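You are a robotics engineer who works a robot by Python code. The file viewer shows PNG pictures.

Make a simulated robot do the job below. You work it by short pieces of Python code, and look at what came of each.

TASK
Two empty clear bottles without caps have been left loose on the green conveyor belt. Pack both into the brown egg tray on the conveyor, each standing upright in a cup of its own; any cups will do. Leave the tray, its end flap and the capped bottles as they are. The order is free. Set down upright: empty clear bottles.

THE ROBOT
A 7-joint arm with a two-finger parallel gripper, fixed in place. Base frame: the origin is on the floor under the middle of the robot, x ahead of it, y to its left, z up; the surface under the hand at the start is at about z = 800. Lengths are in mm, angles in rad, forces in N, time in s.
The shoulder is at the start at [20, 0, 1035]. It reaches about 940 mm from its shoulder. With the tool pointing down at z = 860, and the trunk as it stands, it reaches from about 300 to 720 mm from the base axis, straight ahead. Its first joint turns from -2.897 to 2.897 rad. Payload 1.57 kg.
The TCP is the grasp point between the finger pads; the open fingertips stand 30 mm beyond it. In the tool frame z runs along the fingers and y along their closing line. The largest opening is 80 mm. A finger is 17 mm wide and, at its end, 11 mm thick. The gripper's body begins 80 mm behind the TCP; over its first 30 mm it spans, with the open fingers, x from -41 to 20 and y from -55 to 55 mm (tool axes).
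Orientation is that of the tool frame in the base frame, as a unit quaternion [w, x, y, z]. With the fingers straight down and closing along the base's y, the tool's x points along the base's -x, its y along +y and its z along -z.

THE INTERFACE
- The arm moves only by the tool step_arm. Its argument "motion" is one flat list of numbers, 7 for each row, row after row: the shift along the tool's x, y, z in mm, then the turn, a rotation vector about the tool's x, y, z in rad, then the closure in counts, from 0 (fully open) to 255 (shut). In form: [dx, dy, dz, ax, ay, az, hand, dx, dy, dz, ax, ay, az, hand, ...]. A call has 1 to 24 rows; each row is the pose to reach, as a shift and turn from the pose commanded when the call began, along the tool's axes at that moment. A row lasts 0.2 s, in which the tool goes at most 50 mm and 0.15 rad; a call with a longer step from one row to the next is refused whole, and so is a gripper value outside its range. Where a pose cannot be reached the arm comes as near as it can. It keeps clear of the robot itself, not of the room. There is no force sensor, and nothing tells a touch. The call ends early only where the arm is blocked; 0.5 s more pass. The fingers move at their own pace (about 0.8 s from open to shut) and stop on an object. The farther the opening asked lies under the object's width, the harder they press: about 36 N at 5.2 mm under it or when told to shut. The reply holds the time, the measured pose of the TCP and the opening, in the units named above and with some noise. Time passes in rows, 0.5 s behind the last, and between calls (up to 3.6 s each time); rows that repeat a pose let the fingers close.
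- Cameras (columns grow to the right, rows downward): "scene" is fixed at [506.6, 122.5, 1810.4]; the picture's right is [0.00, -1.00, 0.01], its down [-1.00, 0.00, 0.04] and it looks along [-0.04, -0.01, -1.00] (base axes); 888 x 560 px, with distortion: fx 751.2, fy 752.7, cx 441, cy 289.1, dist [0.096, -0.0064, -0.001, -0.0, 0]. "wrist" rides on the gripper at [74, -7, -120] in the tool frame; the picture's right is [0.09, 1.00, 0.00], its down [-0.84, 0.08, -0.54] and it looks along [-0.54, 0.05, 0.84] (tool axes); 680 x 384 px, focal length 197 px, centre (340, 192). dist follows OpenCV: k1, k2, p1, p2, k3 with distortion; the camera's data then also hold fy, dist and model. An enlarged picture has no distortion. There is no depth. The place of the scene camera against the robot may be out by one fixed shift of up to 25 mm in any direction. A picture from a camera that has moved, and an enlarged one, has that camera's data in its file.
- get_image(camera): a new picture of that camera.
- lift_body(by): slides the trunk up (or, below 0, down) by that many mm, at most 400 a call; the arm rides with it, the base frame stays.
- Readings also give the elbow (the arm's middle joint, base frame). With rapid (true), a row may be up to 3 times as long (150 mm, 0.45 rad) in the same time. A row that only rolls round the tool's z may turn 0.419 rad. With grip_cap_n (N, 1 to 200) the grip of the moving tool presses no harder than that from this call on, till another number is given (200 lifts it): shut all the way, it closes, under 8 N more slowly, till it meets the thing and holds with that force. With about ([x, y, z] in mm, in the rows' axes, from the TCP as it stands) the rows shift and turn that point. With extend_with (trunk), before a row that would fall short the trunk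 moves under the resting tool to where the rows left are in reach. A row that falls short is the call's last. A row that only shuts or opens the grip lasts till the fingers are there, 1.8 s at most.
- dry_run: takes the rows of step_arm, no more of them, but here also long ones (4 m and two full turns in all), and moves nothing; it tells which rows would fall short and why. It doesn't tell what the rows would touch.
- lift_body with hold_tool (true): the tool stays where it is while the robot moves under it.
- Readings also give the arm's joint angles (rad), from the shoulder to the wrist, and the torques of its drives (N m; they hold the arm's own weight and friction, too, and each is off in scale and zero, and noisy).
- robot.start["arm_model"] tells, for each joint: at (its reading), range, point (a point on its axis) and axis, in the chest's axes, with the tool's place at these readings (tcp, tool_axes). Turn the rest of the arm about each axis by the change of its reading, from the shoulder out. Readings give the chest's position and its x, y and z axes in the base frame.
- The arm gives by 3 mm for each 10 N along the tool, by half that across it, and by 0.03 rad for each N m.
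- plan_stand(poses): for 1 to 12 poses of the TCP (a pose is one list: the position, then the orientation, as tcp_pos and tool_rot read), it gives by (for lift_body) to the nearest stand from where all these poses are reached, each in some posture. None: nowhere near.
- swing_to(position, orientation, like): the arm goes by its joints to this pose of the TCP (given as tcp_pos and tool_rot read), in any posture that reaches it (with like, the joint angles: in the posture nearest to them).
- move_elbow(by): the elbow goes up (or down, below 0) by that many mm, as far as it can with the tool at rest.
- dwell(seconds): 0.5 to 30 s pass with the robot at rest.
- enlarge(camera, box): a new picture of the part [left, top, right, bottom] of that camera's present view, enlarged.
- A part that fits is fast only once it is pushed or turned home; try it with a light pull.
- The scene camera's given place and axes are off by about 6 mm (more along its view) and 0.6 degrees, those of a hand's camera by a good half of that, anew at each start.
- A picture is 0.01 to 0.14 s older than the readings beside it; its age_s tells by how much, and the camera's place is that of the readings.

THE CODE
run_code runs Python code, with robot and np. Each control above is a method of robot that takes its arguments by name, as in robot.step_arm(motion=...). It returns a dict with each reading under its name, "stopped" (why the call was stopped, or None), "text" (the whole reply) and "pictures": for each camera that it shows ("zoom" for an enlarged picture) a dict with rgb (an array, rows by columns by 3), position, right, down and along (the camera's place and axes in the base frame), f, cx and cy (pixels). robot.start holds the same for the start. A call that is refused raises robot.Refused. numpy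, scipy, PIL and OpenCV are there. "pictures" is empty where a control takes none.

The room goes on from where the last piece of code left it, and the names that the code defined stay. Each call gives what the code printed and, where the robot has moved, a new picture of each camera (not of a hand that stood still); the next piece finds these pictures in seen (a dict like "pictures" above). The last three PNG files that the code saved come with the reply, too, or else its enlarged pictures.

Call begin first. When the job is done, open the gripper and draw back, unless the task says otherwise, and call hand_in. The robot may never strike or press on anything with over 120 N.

Request:
begin()

```text
The code runs in /workdir/runs/start0.
clock: 0.0
tcp_pos: [459.9, 197.0, 1051.7]
tool_rot: [0.0, 0.0, 1.0, 0.0]
width: 80.1
joint angles: [-0.272, 0.309, 0.185, 1.63, -0.059, 1.208, 0.469]
joint torques: [-0.4, -10.65, 0.77, -7.64, -0.11, -0.08, 0.01]
elbow: [155.0, 45.1, 1364.9]
trunk travel left (down, up): [-50.0, 65.0]
chest position: [0.1, -0.2, 1034.2]
chest axes: [[1.0, 0.0, 0.0], [0.0, 1.0, 0.0], [0.0, 0.0, 1.0]]
at 0 s; pictures: scene, wrist
```

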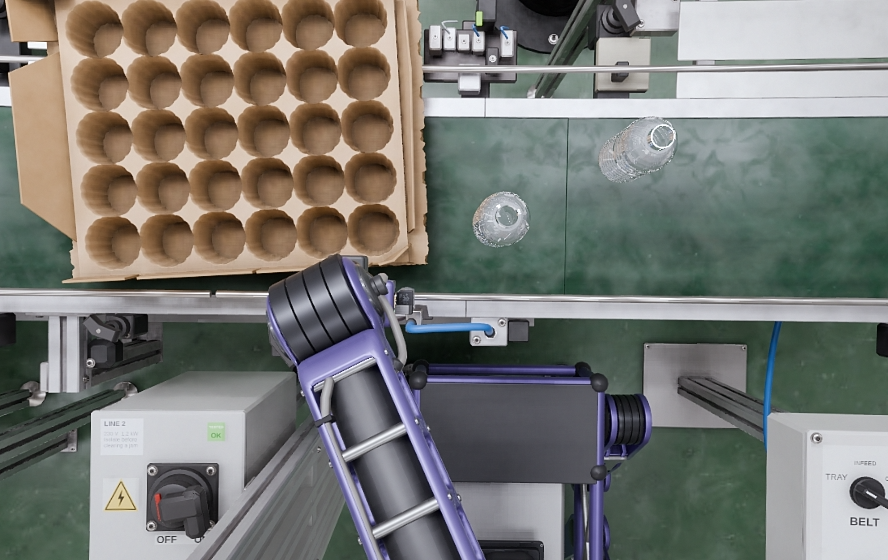

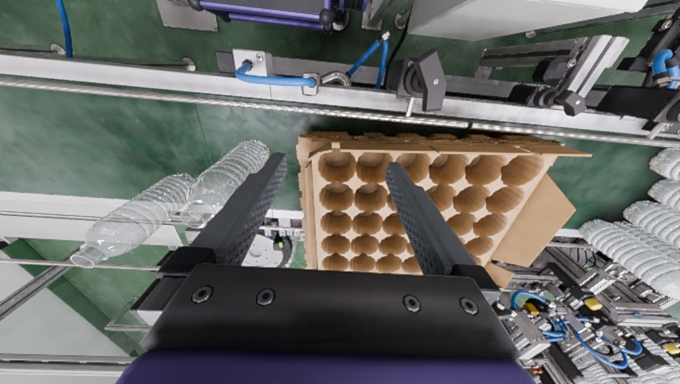

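```python
import numpy as np, json
from PIL import Image
s=robot.start
for k,v in s.items():
    if k=='pictures':
        for c,p in v.items():
            print(c,{a:(b if a!='rgb' else b.shape) for a,b in p.items()})
    else: print(k,v)
r=robot.enlarge(camera='scene',box=[440,90,720,270])
print(r['text']); print({a:(b if a!='rgb' else b.shape) for a,b in r['pictures']['zoom'].items()})
r=robot.enlarge(camera='scene',box=[0,0,460,300])
r=robot.enlarge(camera='wrist',box=[50,110,310,290])
```

```text
stopped None
text clock: 0.0
tcp_pos: [459.9, 197.0, 1051.7]
tool_rot: [0.0, 0.0, 1.0, 0.0]
width: 80.1
joint angles: [-0.272, 0.309, 0.185, 1.63, -0.059, 1.208, 0.469]
joint torques: [-0.4, -10.65, 0.77, -7.64, -0.11, -0.08, 0.01]
elbow: [155.0, 45.1, 1364.9]
trunk travel left (down, up): [-50.0, 65.0]
chest position: [0.1, -0.2, 1034.2]
chest axes: [[1.0, 0.0, 0.0], [0.0, 1.0, 0.0], [0.0, 0.0, 1.0]]
clock 0.0
tcp_pos [459.9, 197.0, 1051.7]
tool_rot [0.0, 0.0, 1.0, 0.0]
width 80.1
joint angles [-0.272, 0.309, 0.185, 1.63, -0.059, 1.208, 0.469]
joint torques [-0.4, -10.65, 0.77, -7.64, -0.11, -0.08, 0.01]
elbow [155.0, 45.1, 1364.9]
trunk travel left (down, up) [-50.0, 65.0]
chest position [0.1, -0.2, 1034.2]
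chest axes [[1.0, 0.0, 0.0], [0.0, 1.0, 0.0], [0.0, 0.0, 1.0]]
scene {'position': array([ 506.6,  122.5, 1810.4]), 'right': array([ 0.    , -1.    ,  0.0079]), 'down': array([-9.993e-01,  3.000e-04,  3.640e-02]), 'along': array([-0.0364, -0.0079, -0.9993]), 'f': 751.2, 'cx': 441.0, 'cy': 289.1, 'fy': 752.7, 'dist': array([ 0.096 , -0.0064, -0.001 , -0.    ,  0.    ]), 'model': 'radial', 'age_s': 0.043, 'rgb': (560, 888, 3)}
wrist {'position': array([ 386.5,  189. , 1172.2]), 'right': array([-0.0916,  0.9958, -0.0014]), 'down': array([0.8367, 0.0777, 0.5422]), 'along': array([ 0.54  ,  0.0485, -0.8403]), 'f': 196.7, 'cx': 340.0, 'cy': 192.0, 'age_s': 0.022, 'rgb': (384, 680, 3)}
arm_model {'at': [-0.27227, 0.30927, 0.18518, 1.63031, -0.06021, 1.20759, 0.47019], 'range': [[-2.86234, 2.86234], [-1.46608, 2.05949], [-2.56563, 2.56563], [0.03491, 2.56563], [-2.86234, 2.86234], [-2.00713, 2.00713], [-3.00197, 3.00197]], 'point': [[20.0, 0.0, -150.0], [20.0, 0.0, 0.0], [51.7, 8.8, 102.9], [156.2, 44.9, 332.2], [261.9, 96.2, 326.0], [460.2, 196.9, 241.4], [460.2, 196.9, 171.4]], 'axis': [[0.0, 0.0, -1.0], [-0.2689, 0.9632, 0.0], [0.2931, 0.0818, 0.9526], [-0.4332, 0.8996, 0.056], [0.8334, 0.4234, -0.3553], [-0.453, 0.8915, -0.0002], [0.0, -0.0002, -1.0]], 'slides': [False, False, False, False, False, False, False], 'tcp': [460.2, 196.9, 16.4], 'tool_axes': [[-1.0, 0.0, 0.0], [0.0, 1.0, -0.0002], [0.0, -0.0002, -1.0]]}
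3.15 times; it has an f, cx and cy of its own
{'position': array([ 506.6,  122.5, 1810.4]), 'right': array([ 0.    , -1.    ,  0.0079]), 'down': array([-9.993e-01,  3.000e-04,  3.640e-02]), 'along': array([-0.0364, -0.0079, -0.9993]), 'f': 2365.6, 'cx': 11.7, 'cy': 621.1, 'age_s': 0.043, 'rgb': (562, 888, 3)}
at 0 s; pictures: 002_zoom.png, 003_zoom.png, 004_zoom.png
```

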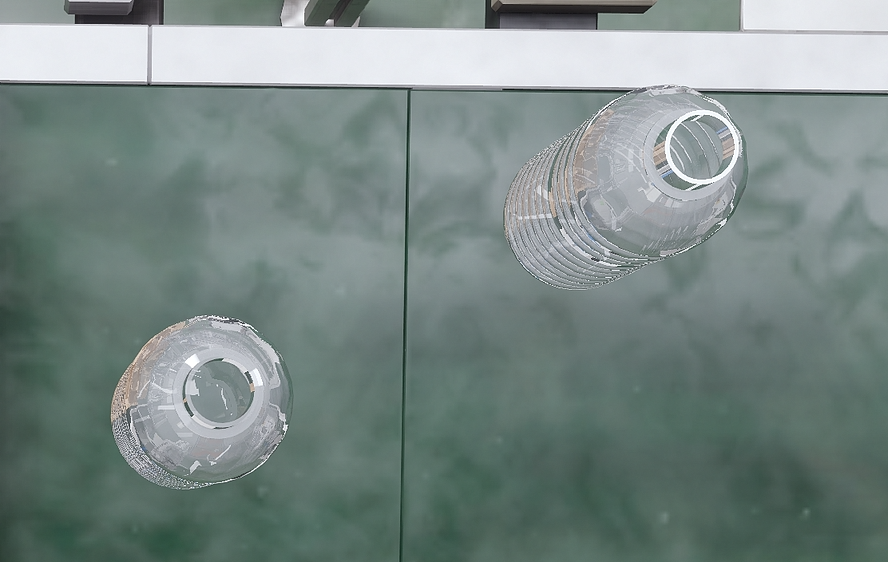

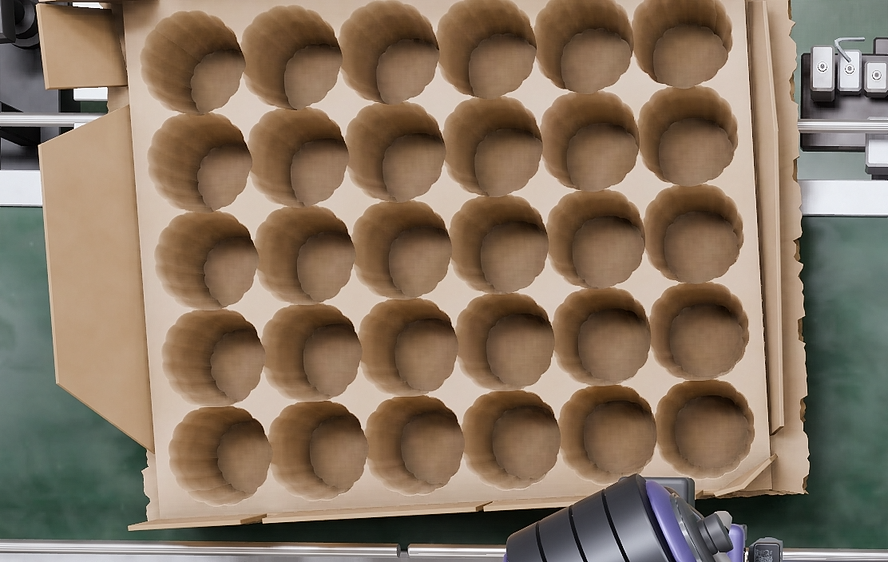

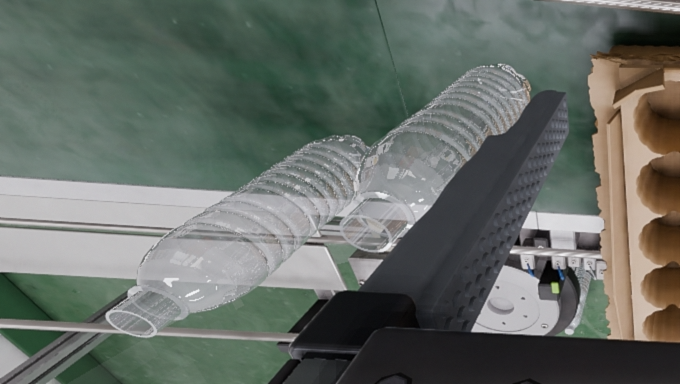

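```python
import cv2
from scipy.spatial.transform import Rotation as Rot
def ray(p,u,v):
    if 'dist' in p and p.get('dist') is not None:
        K=np.array([[p['f'],0,p['cx']],[0,p.get('fy',p['f']),p['cy']],[0,0,1]])
        x,y=cv2.undistortPoints(np.array([[[u,v]]],float),K,np.array(p['dist']))[0,0]
    else:
        x=(u-p['cx'])/p['f']; y=(v-p['cy'])/p['f']
    d=np.array(p['along'])+x*np.array(p['right'])+y*np.array(p['down'])
    return np.array(p['position'],float),d/np.linalg.norm(d)
def atz(p,u,v,z):
    o,d=ray(p,u,v); return o+d*(z-o[2])/d[2]
def tri(rays):
    A=np.zeros((3,3));b=np.zeros(3)
    for o,d in rays:
        M=np.eye(3)-np.outer(d,d);A+=M;b+=M@o
    X=np.linalg.solve(A,b)
    return X,[round(float(np.linalg.norm(np.cross(X-o,d))),1) for o,d in rays]
def proj(p,X):
    X=np.atleast_2d(X)-np.array(p['position'])
    x=X@np.array(p['right']);y=X@np.array(p['down']);z=X@np.array(p['along'])
    x=x/z;y=y/z
    if 'dist' in p and p.get('dist') is not None:
        k1,k2,p1,p2,k3=p['dist'];r2=x*x+y*y;c=1+k1*r2+k2*r2**2+k3*r2**3
        x,y=x*c+2*p1*x*y+p2*(r2+2*x*x),y*c+p1*(r2+2*y*y)+2*p2*x*y
    return np.c_[x*p['f']+p['cx'],y*p.get('fy',p['f'])+p['cy']]
np.set_printoptions(precision=1,suppress=True)
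zs1=robot.enlarge(camera='scene',box=[440,90,720,270])['pictures']['zoom']
zs2=robot.enlarge(camera='scene',box=[0,0,460,300])['pictures']['zoom']
zw1=robot.enlarge(camera='wrist',box=[50,110,310,290])['pictures']['zoom']
zw2=robot.enlarge(camera='wrist',box=[280,110,600,290])['pictures']['zoom']
print('A',tri([ray(zs1,219,392),ray(zw1,366,233)]))
print('B',tri([ray(zs1,703,147),ray(zw1,131,322)]))
S0=robot.start['pictures']['scene'];W0=robot.start['pictures']['wrist']
print('cup',tri([ray(zs2,705,430),ray(W0,337,164)]))
```

```text
A (array([ 551.1,   40.9, 1002.7]), [6.1, 6.1])
B (array([ 633.7, -121.2, 1006.6]), [5.3, 5.3])
cup (array([546.8, 200.2, 824.9]), [2.8, 2.8])
at 0 s; pictures: 006_zoom.png, 007_zoom.png, 008_zoom.png
```

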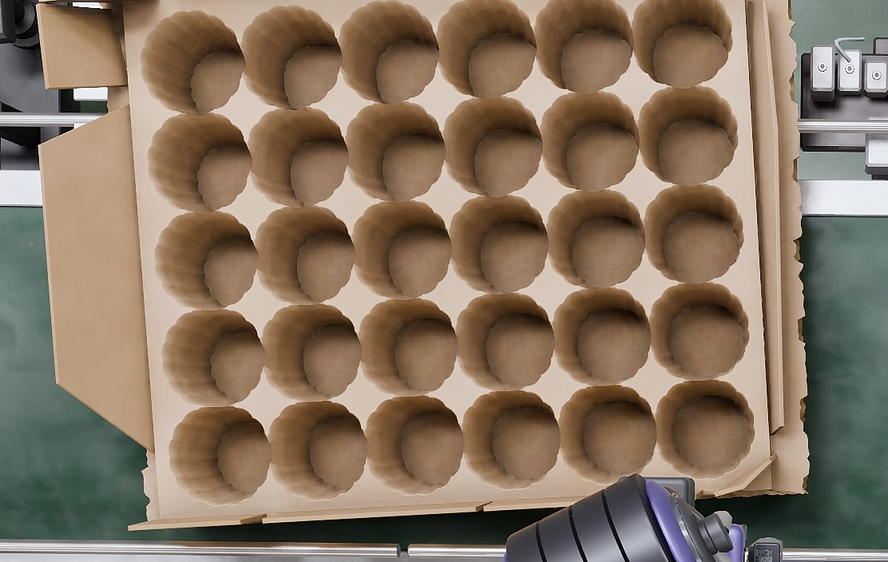

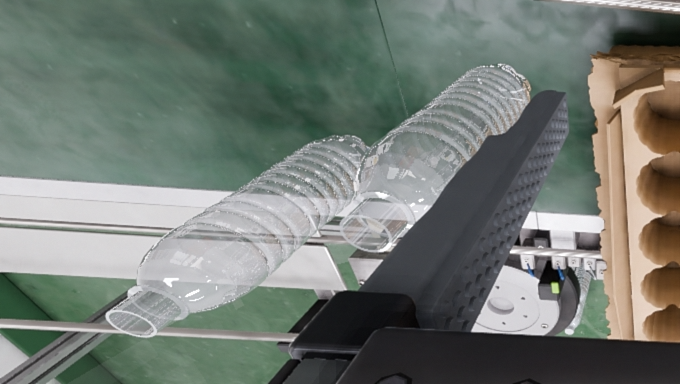

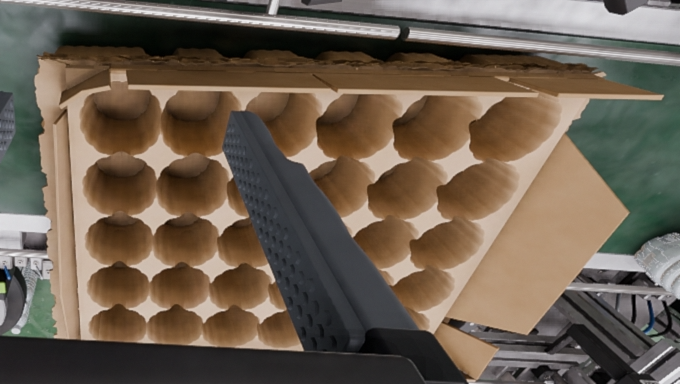

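```python
def q2R(q): return Rot.from_quat([q[1],q[2],q[3],q[0]])
def R2q(R):
    x,y,z,w=R.as_quat(); return [float(w),float(x),float(y),float(z)]
RD=q2R([0,0,1,0])
cmd={'p':np.array([460.,197.,1051.7]),'R':RD,'g':0}
last={}
def rows_to(p,R=None,g=None,step=25,astep=0.08,hold=0):
    R=cmd['R'] if R is None else R
    g=cmd['g'] if g is None else g
    dp=cmd['R'].inv().apply(np.array(p,float)-cmd['p']); dr=(cmd['R'].inv()*R).as_rotvec()
    n=int(max(1,np.ceil(np.linalg.norm(dp)/step),np.ceil(np.linalg.norm(dr)/astep)))
    rows=[list(dp*(i+1)/n)+list(dr*(i+1)/n)+[g] for i in range(n)]
    return rows,R,g
def go(p,R=None,g=None,step=25,astep=0.08,hold=0,quiet=False,**kw):
    global last
    p=np.array(p,float)
    rows,R,g=rows_to(p,R,g,step,astep)
    if len(rows)+hold>24:
        mp=(cmd['p']+p)/2; mR=cmd['R']*Rot.from_rotvec((cmd['R'].inv()*R).as_rotvec()/2)
        r=go(mp,mR,g,step,astep,0,True,**kw)
        if r['stopped']: return r
        return go(p,R,g,step,astep,hold,quiet,**kw)
    rows+= [rows[-1]]*hold
    r=robot.step_arm(motion=[float(x) for row in rows for x in row],**kw)
    last=r
    if r['stopped']:
        print('STOPPED',r['text']); cmd.update(p=np.array(r['tcp_pos']),R=q2R(r['tool_rot']),g=g)
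    else: cmd.update(p=p,R=R,g=g)
    if not quiet: print('tcp',r['tcp_pos'],'err',np.array(r['tcp_pos'])-p,'rot err(mrad)',(q2R(r['tool_rot'])*R.inv()).as_rotvec()*1000,'w',r['width'])
    return r
def dry(p,R=None):
    rows,R,g=rows_to(p,R,None,50,0.15)
    rows=rows if len(rows)<=24 else [rows[int(i)] for i in np.linspace(0,len(rows)-1,24)]
    r=robot.dry_run(motion=[float(x) for row in rows for x in row]); print(r['text']); return r
def img(c): return robot.get_image(camera=c)['pictures'][c]
def zoom(c,box): return robot.enlarge(camera=c,box=[int(b) for b in box])['pictures']['zoom']
def save(p,name,scale=1):
    a=p['rgb'] if isinstance(p,dict) else p
    im=Image.fromarray(np.asarray(a,np.uint8))
    if scale!=1: im=im.resize((int(im.width*scale),int(im.height*scale)),Image.LANCZOS)
    im.save(name)
r=go([460,197,1110])
print(r['text'])
dry([460,-40,1110])
```

```text
tcp [460.3, 196.1, 1110.1] err [ 0.3 -0.9  0.1] rot err(mrad) [0. 0. 0.] w 80.1
clock: 1.1
tcp_pos: [460.3, 196.1, 1110.1]
tool_rot: [0.0, 0.0, 1.0, 0.0]
width: 80.1
joint angles: [-0.271, 0.279, 0.187, 1.503, -0.052, 1.365, 0.461]
joint torques: [-0.7, -10.48, 0.73, -8.02, -0.09, 0.01, 0.07]
elbow: [144.7, 44.3, 1370.7]
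joints allow a turn about the tool's z of: [2.618, -3.665]
trunk travel left (down, up): [-50.0, 65.0]
chest position: [0.2, -0.2, 1034.2]
chest axes: [[1.0, 0.0, -0.0001], [0.0, 1.0, 0.0], [0.0001, 0.0, 1.0]]
every row is in reach
at 1 s; pictures: scene, wrist
```

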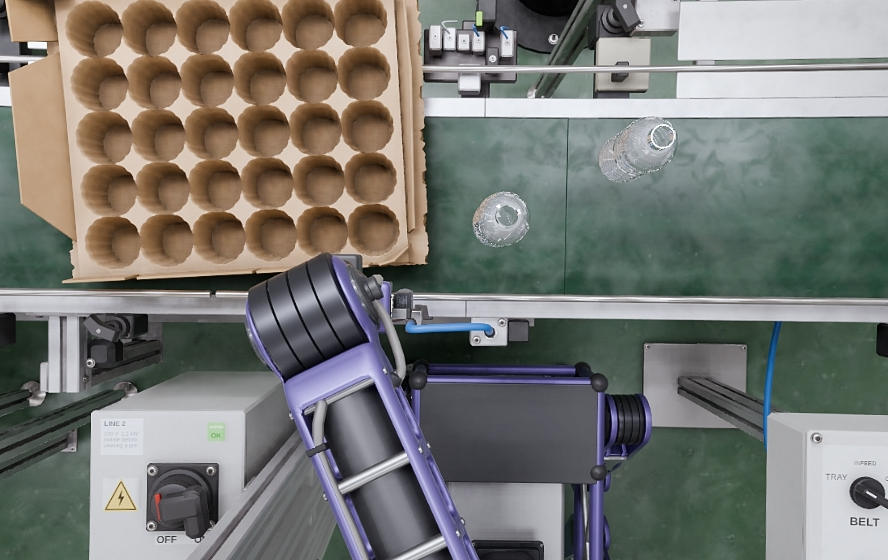

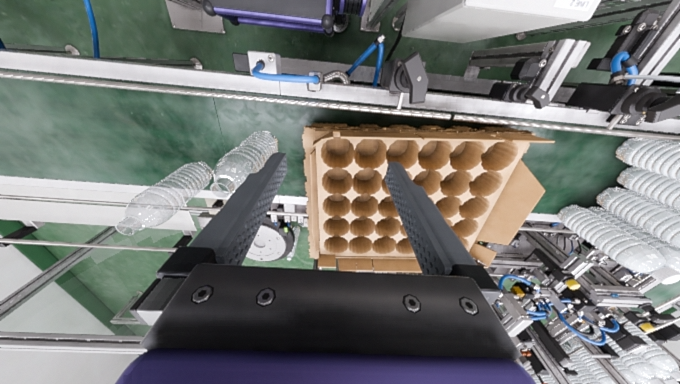

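```python
V={}
V['t1']=zoom('wrist',[290,110,450,270])
go([560,230,1110]); V['w2']=img('wrist'); V['t2']=zoom('wrist',[260,60,420,220])
go([520,40,1110]); V['w3']=img('wrist'); V['a3']=zoom('wrist',[260,100,420,260]); V['t3']=zoom('wrist',[400,70,560,230]); V['b3']=zoom('wrist',[140,100,300,260])
save(V['t1'],'t1.png');save(V['t2'],'t2.png');save(V['a3'],'a3.png')
```

```text
tcp [559.6, 229.1, 1111.0] err [-0.4 -0.9  1. ] rot err(mrad) [-2.  2.  0.] w 80.1
tcp [518.0, 40.0, 1109.5] err [-2.   0.  -0.5] rot err(mrad) [ 2. -2.  0.] w 80.1
at 5 s; pictures: scene, wrist, t1.png, t2.png, a3.png
```

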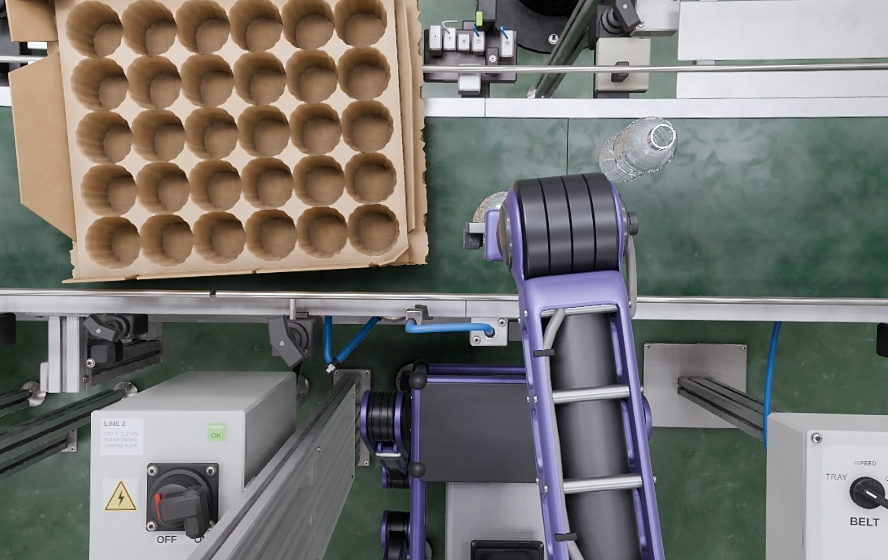

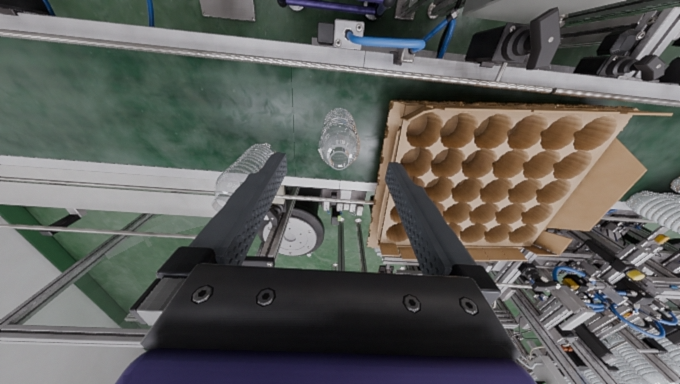

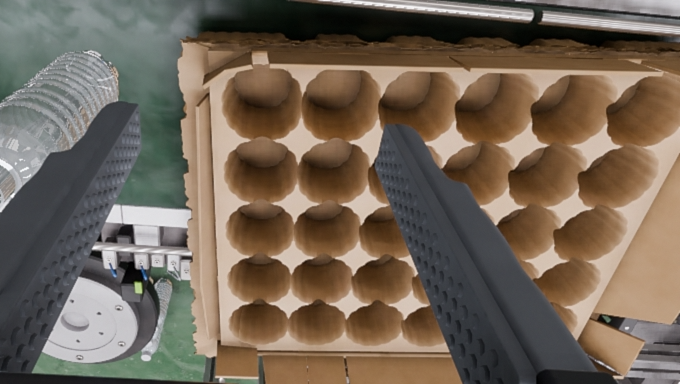

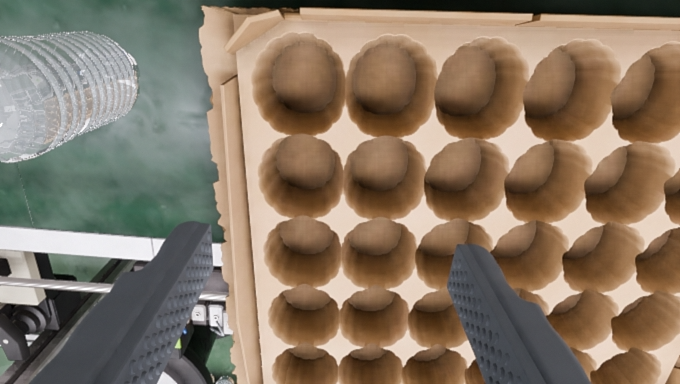

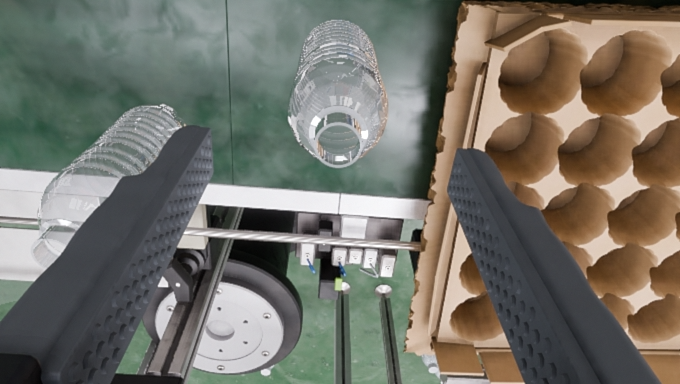

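```python
print(tri([ray(V['t1'],301,141),ray(V['t2'],345,139),ray(V['a3'],584,118)]))
print(tri([ray(V['t1'],297,203),ray(V['t2'],342,217),ray(V['a3'],560,184)]))
print('A',tri([ray(zw1,366,233),ray(V['a3'],338,145)]))
def ortho(p,z,x0,x1,y0,y1,s=2):
    # picture: up=+x, right=-y
    xs=np.arange(x1,x0,-1/s);ys=np.arange(y1,y0,-1/s)
    X,Y=np.meshgrid(xs,ys,indexing='ij')
    uv=proj(p,np.c_[X.ravel(),Y.ravel(),np.full(X.size,z)]).astype(np.float32)
    return cv2.remap(np.asarray(p['rgb'],np.uint8),uv[:,0].reshape(X.shape),uv[:,1].reshape(X.shape),cv2.INTER_LINEAR)
for z in [850]:
    ims=[ortho(V[k],z,490,720,140,340,2) for k in ['t1','t2','t3']]+[ortho(zs2,z,490,720,140,340,2)]
    save(np.hstack(ims),'o.png')
```

```text
(array([558.8, 232.2, 879.6]), [2.6, 2.3, 1.4])
(array([618.5, 235.7, 878.2]), [0.4, 1.3, 1.0])
A (array([ 541.9,   41.3, 1008.4]), [0.1, 0.1])
at 5 s; pictures: o.png
```

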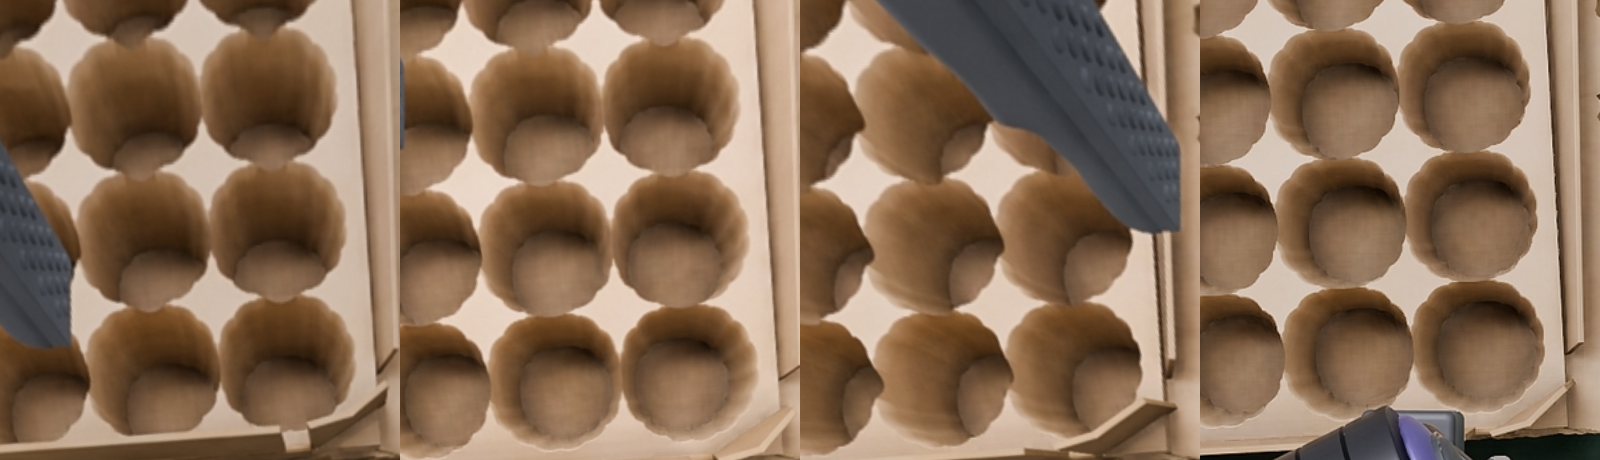

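```python
def grid(im,x0,x1,y0,y1,s,st=20):
    im=im.copy()
    for x in range(int(np.ceil(x0/st))*st,x1,st):
        r=int((x1-x)*s); cv2.line(im,(0,r),(8,r),(255,0,0),1); cv2.putText(im,str(x),(10,r+4),0,0.35,(255,0,0),1)
    for y in range(int(np.ceil(y0/st))*st,y1,st):
        c=int((y1-y)*s); cv2.line(im,(c,0),(c,8),(255,0,0),1); cv2.putText(im,str(y),(c-10,20),0,0.35,(255,0,0),1)
    return im
box=(480,700,150,310)
ims=[grid(ortho(p,879,*box,2.5),*box,2.5) for p in [V['t1'],V['t2'],V['t3'],zs2]]
save(np.hstack(ims),'o.png')
z1=zoom('wrist',[300,100,380,180]); save(z1,'z1.png'); V['a3z']=z1
```

```text
at 5 s; pictures: o.png, z1.png
```

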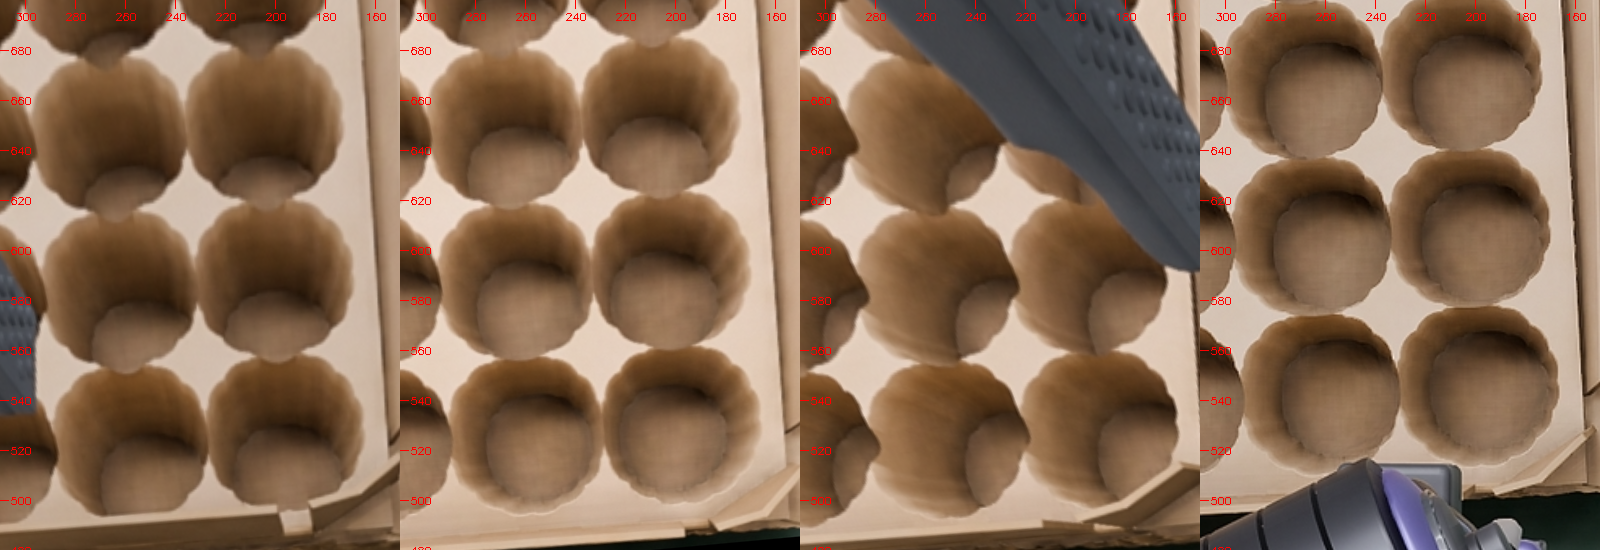

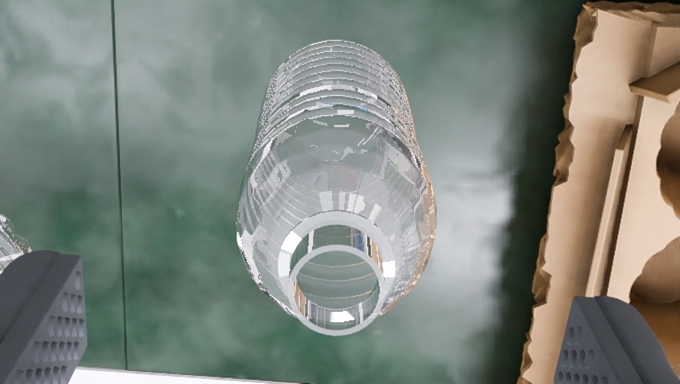

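```python
def RZ(a): return Rot.from_rotvec([0,0,a])*RD
C=[]
def cap():
    p=img('wrist')
    uv=proj(p,[[600,255,865]])[0]
    h=60
    l=int(np.clip(uv[0]-106,0,680-212)); t=int(np.clip(uv[1]-h,0,384-2*h))
    z=zoom('wrist',[l,t,l+212,t+2*h]); C.append(z); return z
go([520,150,1110]);cap()
go([560,220,1080],RZ(0.8));cap()
go([600,220,1080],RZ(1.4));cap()
go([600,250,1080],RZ(0.0));cap()
go([590,290,1080],RZ(-0.9));cap()
go([580,240,1000],RZ(0));cap()
save(np.vstack([np.hstack([c['rgb'] for c in C[i:i+2]]) for i in (0,2,4)]),'o.png')
```

```text
tcp [520.0, 151.3, 1110.9] err [0.  1.3 0.9] rot err(mrad) [-2.  0.  0.] w 80.1
tcp [560.7, 219.4, 1080.2] err [ 0.7 -0.6  0.2] rot err(mrad) [0.3 4.5 3. ] w 80.1
tcp [600.7, 220.8, 1079.3] err [ 0.7  0.8 -0.7] rot err(mrad) [-1.   4.3  2.3] w 80.1
tcp [600.7, 250.9, 1079.8] err [ 0.7  0.9 -0.2] rot err(mrad) [ 0.  2. -2.] w 80.1
tcp [591.3, 289.8, 1078.9] err [ 1.3 -0.2 -1.1] rot err(mrad) [-0.9  2.7 -4.1] w 80.1
tcp [579.8, 239.4, 1000.2] err [-0.2 -0.6  0.2] rot err(mrad) [-2.  0.  4.] w 80.1
at 20 s; pictures: scene, wrist, o.png
```

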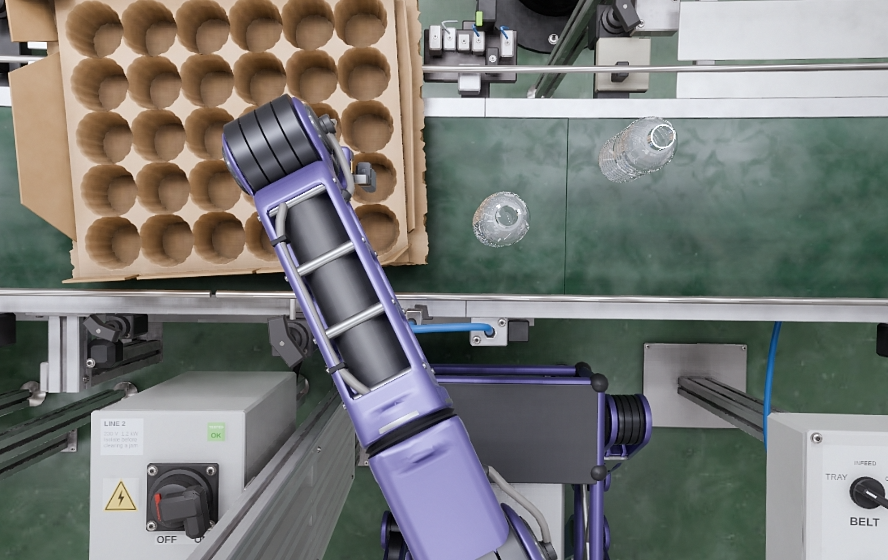

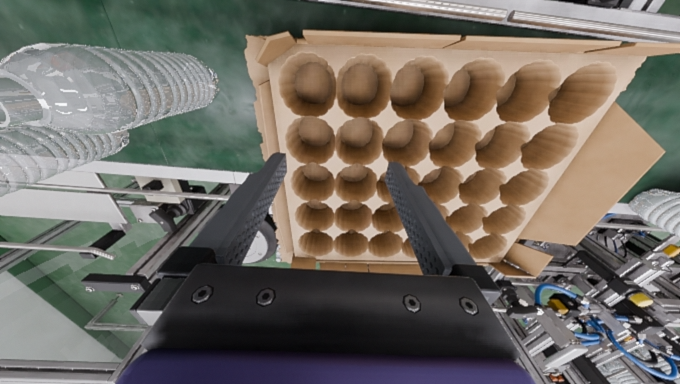

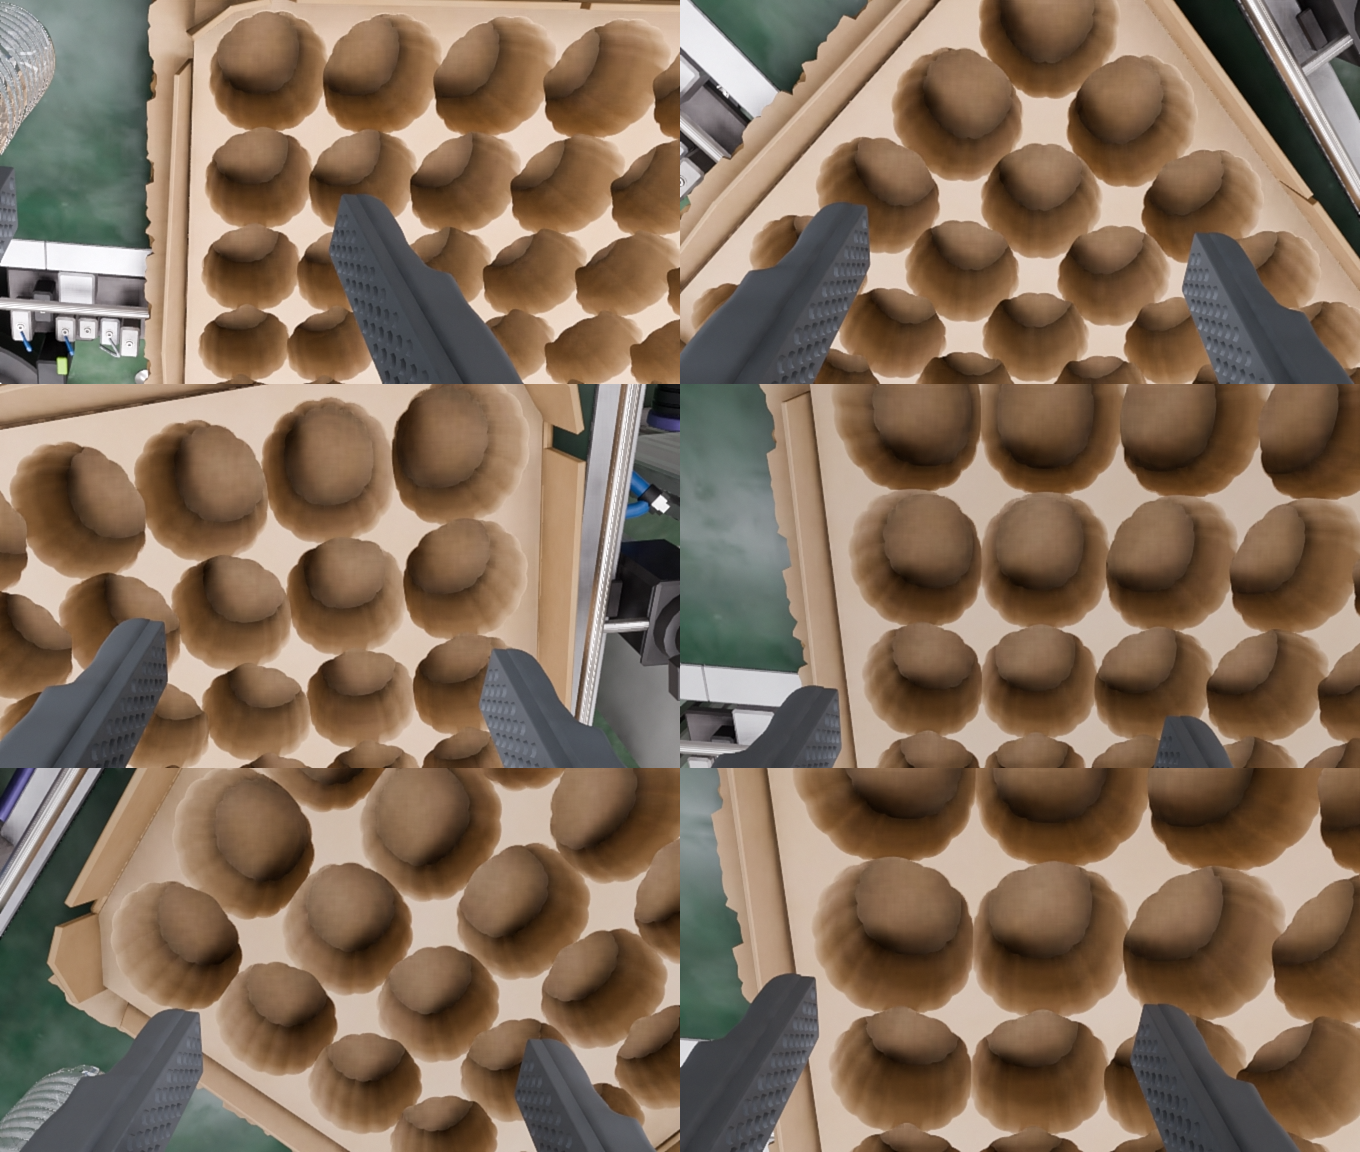

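```python
from scipy.optimize import least_squares
from scipy import ndimage as ndi
views=C+[V['t1'],V['t2'],V['t3'],V['a3']]
def detect(p,z=865,off=(0,0)):
    box=(480,800,150,520);s=3
    im=ortho(p,z,*box,s)
    b=cv2.GaussianBlur(im,(0,0),1.0)[...,2].astype(float)
    out={}
    th=0.064
    for i in range(4):
        for j in range(5):
            c=np.array([561+off[0],230+off[1]])+i*62.5*np.array([np.cos(th),np.sin(th)])+j*62.5*np.array([-np.sin(th),np.cos(th)])
            r0=int((box[1]-c[0])*s);c0=int((box[3]-c[1])*s);h=27*s
            if min(r0,c0)<h or r0+h>b.shape[0] or c0+h>b.shape[1]: continue
            w=b[r0-h:r0+h,c0-h:c0+h]; rgb=im[r0-h:r0+h,c0-h:c0+h].astype(float)
            if (rgb.sum(2)==0).any() or ((rgb[...,0]-rgb[...,2])<4).mean()>0.01: continue
            top=np.percentile(w,95)
            m=ndi.binary_opening(w>top-22,structure=cv2.getStructuringElement(cv2.MORPH_ELLIPSE,(15,15)))
            lab,n=ndi.label(m)
            if n==0: continue
            k=1+np.argmax([(lab==a+1).sum() for a in range(n)])
            ar=(lab==k).sum()/s/s
            cy,cx=ndi.center_of_mass(lab==k)
            X=np.array([box[1]-(r0-h+cy)/s,box[3]-(c0-h+cx)/s,z])
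            out[(i,j)]=(proj(p,X)[0],X,ar)
    return out
obs=[]
for k,p in enumerate(views):
    d=detect(p)
    print(k,[(ij,np.round(v[1][:2],1).tolist(),int(v[2])) for ij,v in d.items()])
    obs+= [(k,ij,v[0]) for ij,v in d.items() if 450<v[2]<900]
ds=detect(zs2,865,(15,0))
print([(ij,np.round(v[1][:2],1).tolist(),int(v[2])) for ij,v in ds.items()])
```

```text
0 [((0, 0), [562.0, 231.4], 539), ((0, 1), [557.4, 295.1], 539), ((0, 2), [552.9, 358.6], 536), ((1, 2), [616.5, 363.5], 534), ((1, 3), [611.9, 427.1], 540), ((2, 0), [690.2, 240.8], 532), ((2, 3), [676.0, 432.2], 530)]
1 [((0, 0), [565.1, 231.0], 547), ((0, 1), [560.8, 294.9], 557), ((1, 0), [629.0, 235.6], 544), ((1, 1), [624.6, 299.6], 544), ((1, 2), [620.3, 363.6], 546), ((2, 1), [688.8, 304.2], 540)]
2 [((0, 0), [568.5, 232.3], 561), ((0, 1), [564.0, 296.3], 569), ((1, 0), [632.6, 237.0], 558), ((1, 1), [628.1, 301.2], 559), ((2, 0), [696.9, 241.8], 550)]
3 [((0, 0), [562.7, 231.9], 555), ((0, 1), [558.3, 295.6], 556), ((0, 2), [553.9, 359.4], 560), ((1, 0), [626.5, 236.2], 550), ((1, 1), [622.0, 300.2], 549), ((1, 2), [617.6, 364.0], 545)]
4 [((0, 0), [561.6, 234.6], 576), ((1, 0), [625.5, 238.8], 561), ((1, 1), [620.8, 302.9], 550), ((2, 0), [689.5, 243.0], 551), ((2, 1), [684.8, 307.2], 549), ((2, 2), [680.4, 371.2], 544)]
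5 [((0, 0), [562.2, 232.2], 543), ((0, 1), [557.9, 295.9], 547), ((1, 0), [625.9, 236.6], 542)]
6 [((0, 0), [563.1, 231.3], 529), ((0, 3), [549.6, 422.4], 535), ((0, 4), [545.1, 485.8], 530), ((1, 0), [627.2, 235.7], 530), ((1, 4), [609.0, 490.6], 535), ((2, 0), [691.5, 240.2], 530), ((2, 1), [686.8, 304.1], 532), ((3, 0), [756.2, 244.7], 521), ((3, 1), [751.1, 308.6], 529)]
7 [((0, 0), [562.5, 231.5], 540), ((0, 1), [558.2, 295.4], 537), ((0, 2), [553.8, 359.2], 538), ((0, 3), [549.3, 422.9], 542), ((1, 0), [626.6, 236.0], 533), ((1, 1), [622.1, 299.9], 529), ((1, 3), [613.2, 427.6], 543), ((2, 0), [690.9, 240.3], 528), ((2, 1), [686.3, 304.4], 536), ((2, 4), [672.7, 495.9], 536), ((3, 0), [755.5, 244.8], 527), ((3, 1), [750.6, 308.9], 528)]
8 [((0, 0), [562.4, 231.4], 532), ((0, 1), [558.0, 294.8], 539), ((0, 2), [553.6, 358.3], 534), ((0, 3), [549.0, 421.8], 534), ((0, 4), [544.7, 485.0], 540), ((1, 1), [621.7, 299.6], 525), ((1, 2), [617.2, 363.1], 533), ((1, 3), [612.8, 426.4], 536), ((1, 4), [608.3, 489.9], 539), ((2, 2), [681.3, 367.8], 532), ((2, 3), [676.7, 431.4], 524), ((2, 4), [672.2, 494.7], 537)]
9 [((0, 0), [562.4, 231.4], 533), ((1, 1), [621.7, 299.6], 529), ((3, 2), [745.2, 372.6], 526)]
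[((0, 0), [577.3, 234.4], 552), ((0, 1), [573.9, 297.9], 552), ((0, 2), [570.4, 361.4], 550), ((0, 3), [566.9, 425.0], 548), ((0, 4), [563.4, 488.5], 546), ((1, 0), [641.0, 237.8], 546), ((1, 1), [637.5, 301.5], 543), ((1, 2), [634.0, 365.0], 543), ((1, 3), [630.5, 428.6], 548), ((1, 4), [626.9, 492.1], 546), ((2, 0), [704.9, 241.4], 541), ((2, 1), [701.2, 305.1], 543), ((2, 2), [697.8, 368.7], 544), ((2, 3), [694.2, 432.2], 543), ((2, 4), [690.6, 495.6], 551), ((3, 0), [768.7, 244.9], 539), ((3, 1), [765.0, 308.6], 540), ((3, 2), [761.5, 372.2], 535), ((3, 3), [757.8, 435.7], 536), ((3, 4), [754.2, 499.1], 538)]
at 20 s; pictures: none, as the robot has not moved
```

```python
def corr(p,x):
    R=np.c_[p['right'],p['down'],p['along']]
    q=dict(p); q['position']=np.array(p['position'])+R@x[3:6]
    R2=R@Rot.from_rotvec(x[:3]).as_matrix()
    q['right'],q['down'],q['along']=R2.T
    return q
def land(g,i,j):
    th=g[3]
    return np.array([g[0],g[1],g[2]])+i*g[4]*np.array([np.cos(th),np.sin(th),g[5]])+j*g[4]*np.array([-np.sin(th),np.cos(th),g[6]])
nv=len(views)
def res(x):
    out=[]
    pv=x[13:].reshape(nv,6)
    ps=[corr(corr(views[k],x[:6]),pv[k]) for k in range(nv)]
    for k,ij,uv in obs:
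        out+=list((proj(ps[k],land(x[6:13],*ij))[0]-uv)/0.5)
    out+=list(x[:3]/0.006)+list(x[3:6]/3)+list(x[11:13]/0.02)
    out+=list((pv[:,:3]/0.001).ravel())+list((pv[:,3:]/0.3).ravel())
    return np.array(out)
x0=np.r_[np.zeros(6),562,232,865,0.07,64,0,0,np.zeros(6*nv)]
f=least_squares(res,x0,x_scale='jac')
cov=np.linalg.inv(f.jac.T@f.jac)
with np.printoptions(precision=4):
    print(f.x[:13]); print(np.sqrt(np.diag(cov))[:13]); print(np.sqrt(np.mean(f.fun**2)))
HE=f.x[:6]; G=f.x[6:13]
def cw(p): return corr(p,HE)
def cup(i,j): return land(G,i-0.5,j-0.5)
for i in range(3): print([cup(i,j) for j in range(3)])
# scene camera
def res2(x):
    p=corr(zs2,x); out=[]
    for ij,v in ds.items(): out+=list((proj(p,land(G,*ij))[0]-v[0])/0.5)
    return np.r_[out,x[:3]/0.01,x[3:]/15]
f2=least_squares(res2,np.zeros(6),x_scale='jac'); SC=f2.x
with np.printoptions(precision=4): print(SC,np.sqrt(np.mean(f2.fun**2)))
def cs(p): return corr(p,SC)
print('A',tri([ray(cw(zw1),366,233),ray(cw(V['a3z']),335,290),ray(cs(zs1),219,392)]))
print('B',tri([ray(cs(zs1),703,147),ray(cw(zw1),131,322)]))
```

```text
[  0.001    0.0039   0.0031   1.4113   2.5644   1.6196 565.0347 235.0661
 864.9019   0.0686  63.9973   0.0061   0.0015]
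[0.0023 0.002  0.002  0.7577 1.7685 2.5557 0.304  0.3022 3.1033 0.0021
 0.1593 0.0027 0.0027]
0.33516614999366223
[array([535.3, 200.9, 864.7]), array([530.9, 264.8, 864.8]), array([526.5, 328.6, 864.8])]
[array([599.2, 205.3, 865. ]), array([594.8, 269.2, 865.1]), array([590.4, 333. , 865.2])]
[array([663. , 209.7, 865.4]), array([658.6, 273.6, 865.5]), array([654.2, 337.4, 865.6])]
[ 0.0015 -0.0061 -0.014   6.914  12.4064 -2.1297] 0.3117533637231167
A (array([ 544.7,   44.2, 1007.6]), [0.5, 0.4, 0.7])
B (array([ 629.5, -118.1, 1007. ]), [0.5, 0.5])
at 20 s; pictures: none, as the robot has not moved
```

```python
A=np.array([544.7,44.2,1007.4]);B=np.array([629.5,-118.1,1007.0])
V['a5']=zoom('wrist',[0,30,230,200])
def sideview(p,X,s=4,w=50,z0=770,z1=1030):
    d=X[:2]-p['position'][:2]; d/=np.linalg.norm(d); t=np.array([d[1],-d[0]])
    us=np.arange(-w,w,1/s); zs=np.arange(z1,z0,-1/s)
    Z,U=np.meshgrid(zs,us,indexing='ij')
    P=np.c_[X[0]+U.ravel()*t[0],X[1]+U.ravel()*t[1],Z.ravel()]
    uv=proj(p,P).astype(np.float32)
    im=cv2.remap(np.asarray(p['rgb'],np.uint8),uv[:,0].reshape(Z.shape),uv[:,1].reshape(Z.shape),cv2.INTER_CUBIC)
    for z in range(int(np.ceil(z0/20)*20),z1,20):
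        r=int((z1-z)*s); cv2.line(im,(0,r),(10,r),(255,0,0),1); cv2.putText(im,str(z),(12,r+4),0,0.4,(255,0,0),1)
    for u in range(-40,41,10):
        c=int((u+w)*s)
        for z in range(int(np.ceil(z0/20)*20),z1,20): cv2.circle(im,(c,int((z1-z)*s)),1,(255,255,0),-1)
    return im
save(np.hstack([sideview(cw(V['a5']),A),sideview(cw(zw1),A),sideview(cw(zw1),B)]),'o.png')
box=(490,640,160,310)
for z in [805,815]:
    ims=[grid(ortho(p,z,*box,2.5),*box,2.5) for p in [cw(V['t1']),cw(V['t2']),cw(C[2]),cs(zs2)]]
    save(np.hstack(ims),'o%d.png'%z)
```

```text
at 20 s; pictures: o.png, o805.png, o815.png
```

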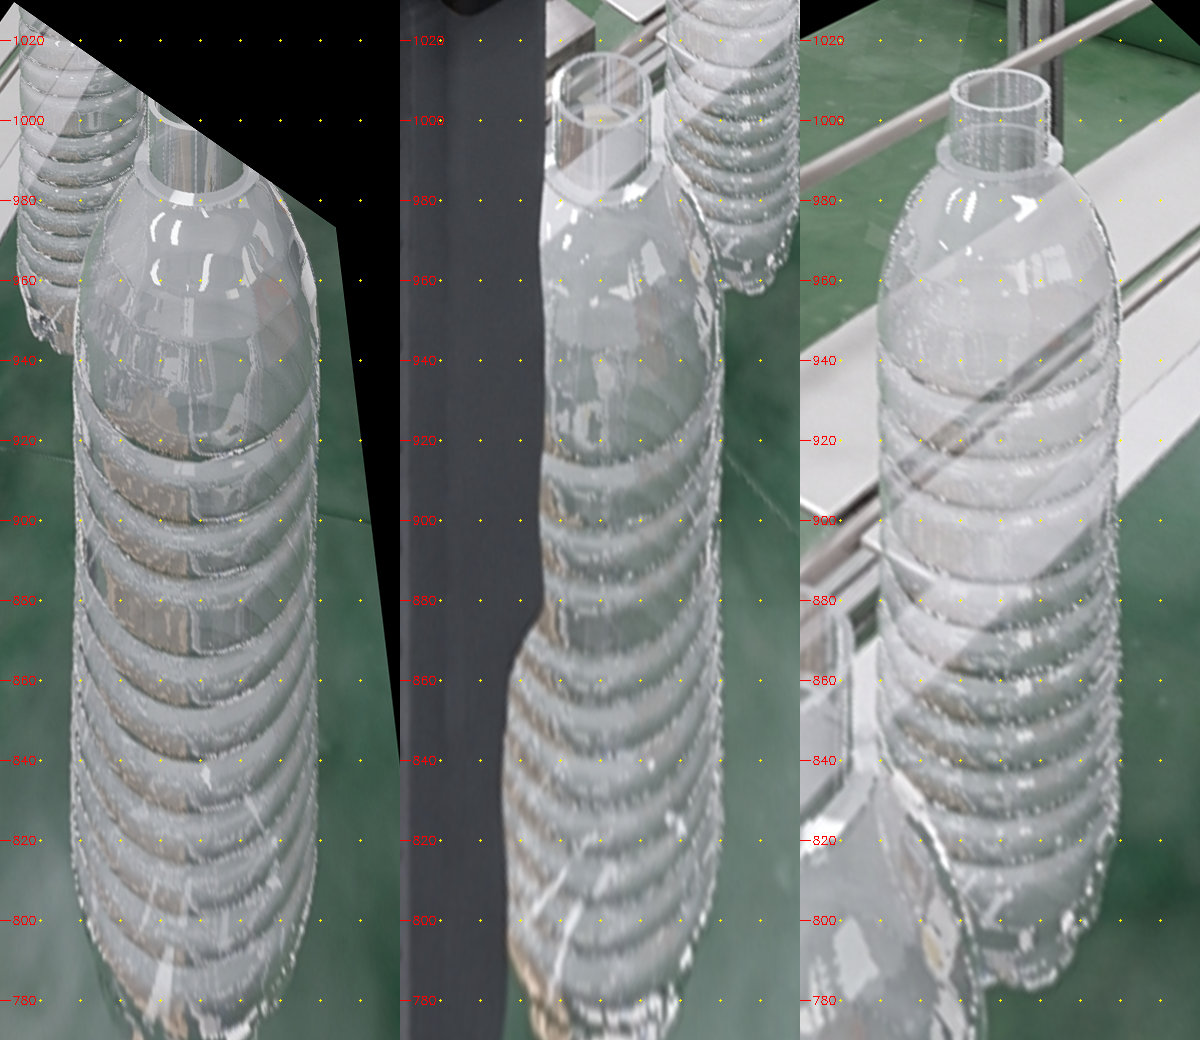

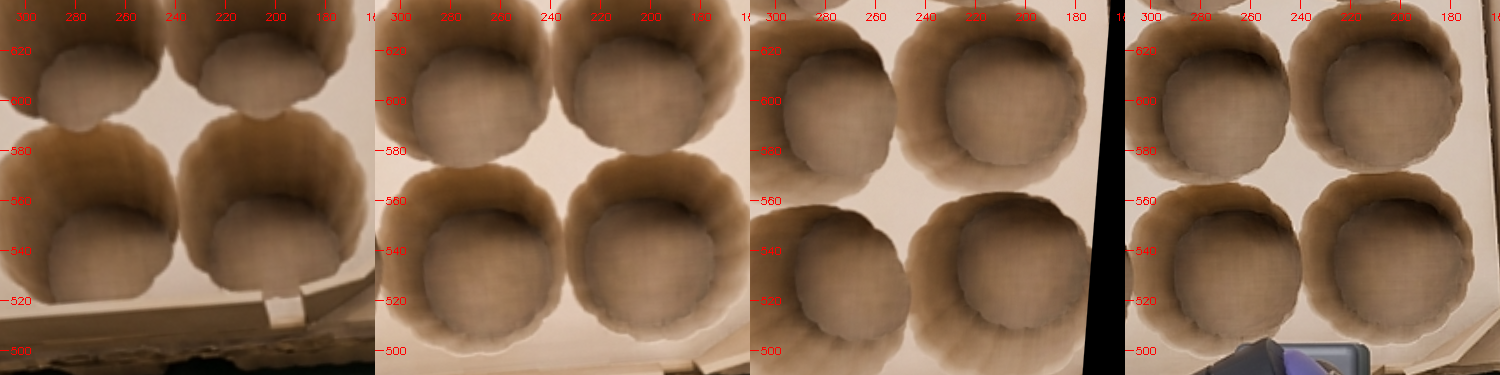

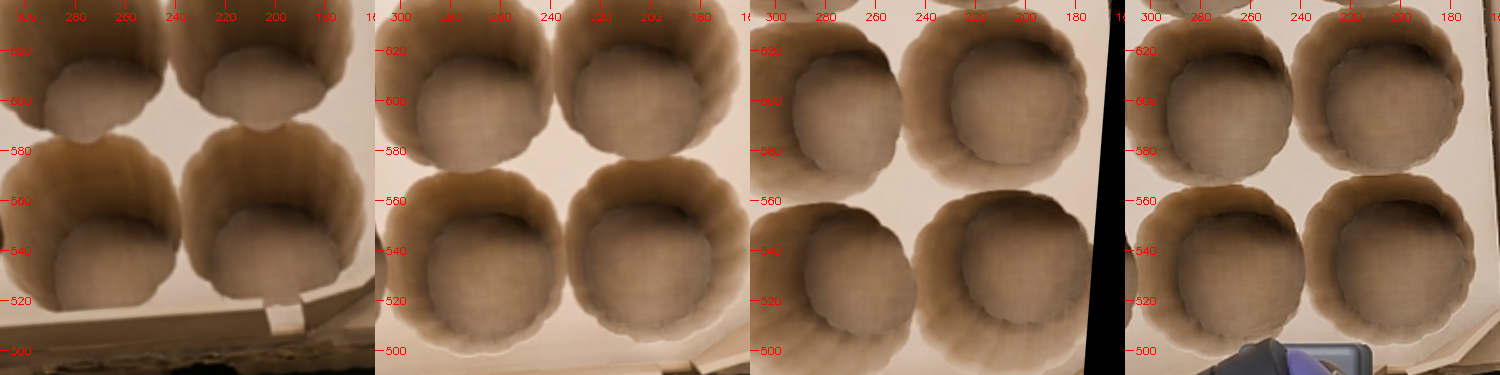

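```python
go([580,240,1075])
for c in [cup(1,2),cup(1,0),cup(0,2),B]:
    print(c); dry([c[0],c[1],1060])
go([A[0],A[1],1075])
go([A[0],A[1],1052],step=10)
z=zoom('wrist',[250,70,430,200]);V['a6']=z
def overlay(p,X,prof,name=None,col=(255,0,0)):
    im=np.array(p['rgb'],np.uint8).copy()
    t=np.linspace(0,2*np.pi,48)
    for zz,r in prof:
        uv=proj(p,np.c_[X[0]+r*np.cos(t),X[1]+r*np.sin(t),np.full(48,zz)])
        for u,v in uv: cv2.circle(im,(int(round(u)),int(round(v))),1,col,-1)
    if name: save(im,name,1.5)
    return im
overlay(cw(z),A,[(1007.4,12.5),(945,30),(830,30)],'o.png');
```

```text
tcp [579.5, 239.4, 1075.7] err [-0.5 -0.6  0.7] rot err(mrad) [-2.  0.  4.] w 80.1
[590.4 333.  865.2]
every row is in reach
[599.2 205.3 865. ]
every row is in reach
[526.5 328.6 864.8]
every row is in reach
[ 629.5 -118.1 1007. ]
every row is in reach
tcp [544.8, 46.0, 1074.9] err [ 0.1  1.8 -0.1] rot err(mrad) [-2.  0.  4.] w 80.1
tcp [545.8, 43.7, 1052.5] err [ 1.1 -0.5  0.5] rot err(mrad) [-2.  0.  4.] w 80.1
at 24 s; pictures: scene, wrist, o.png
```

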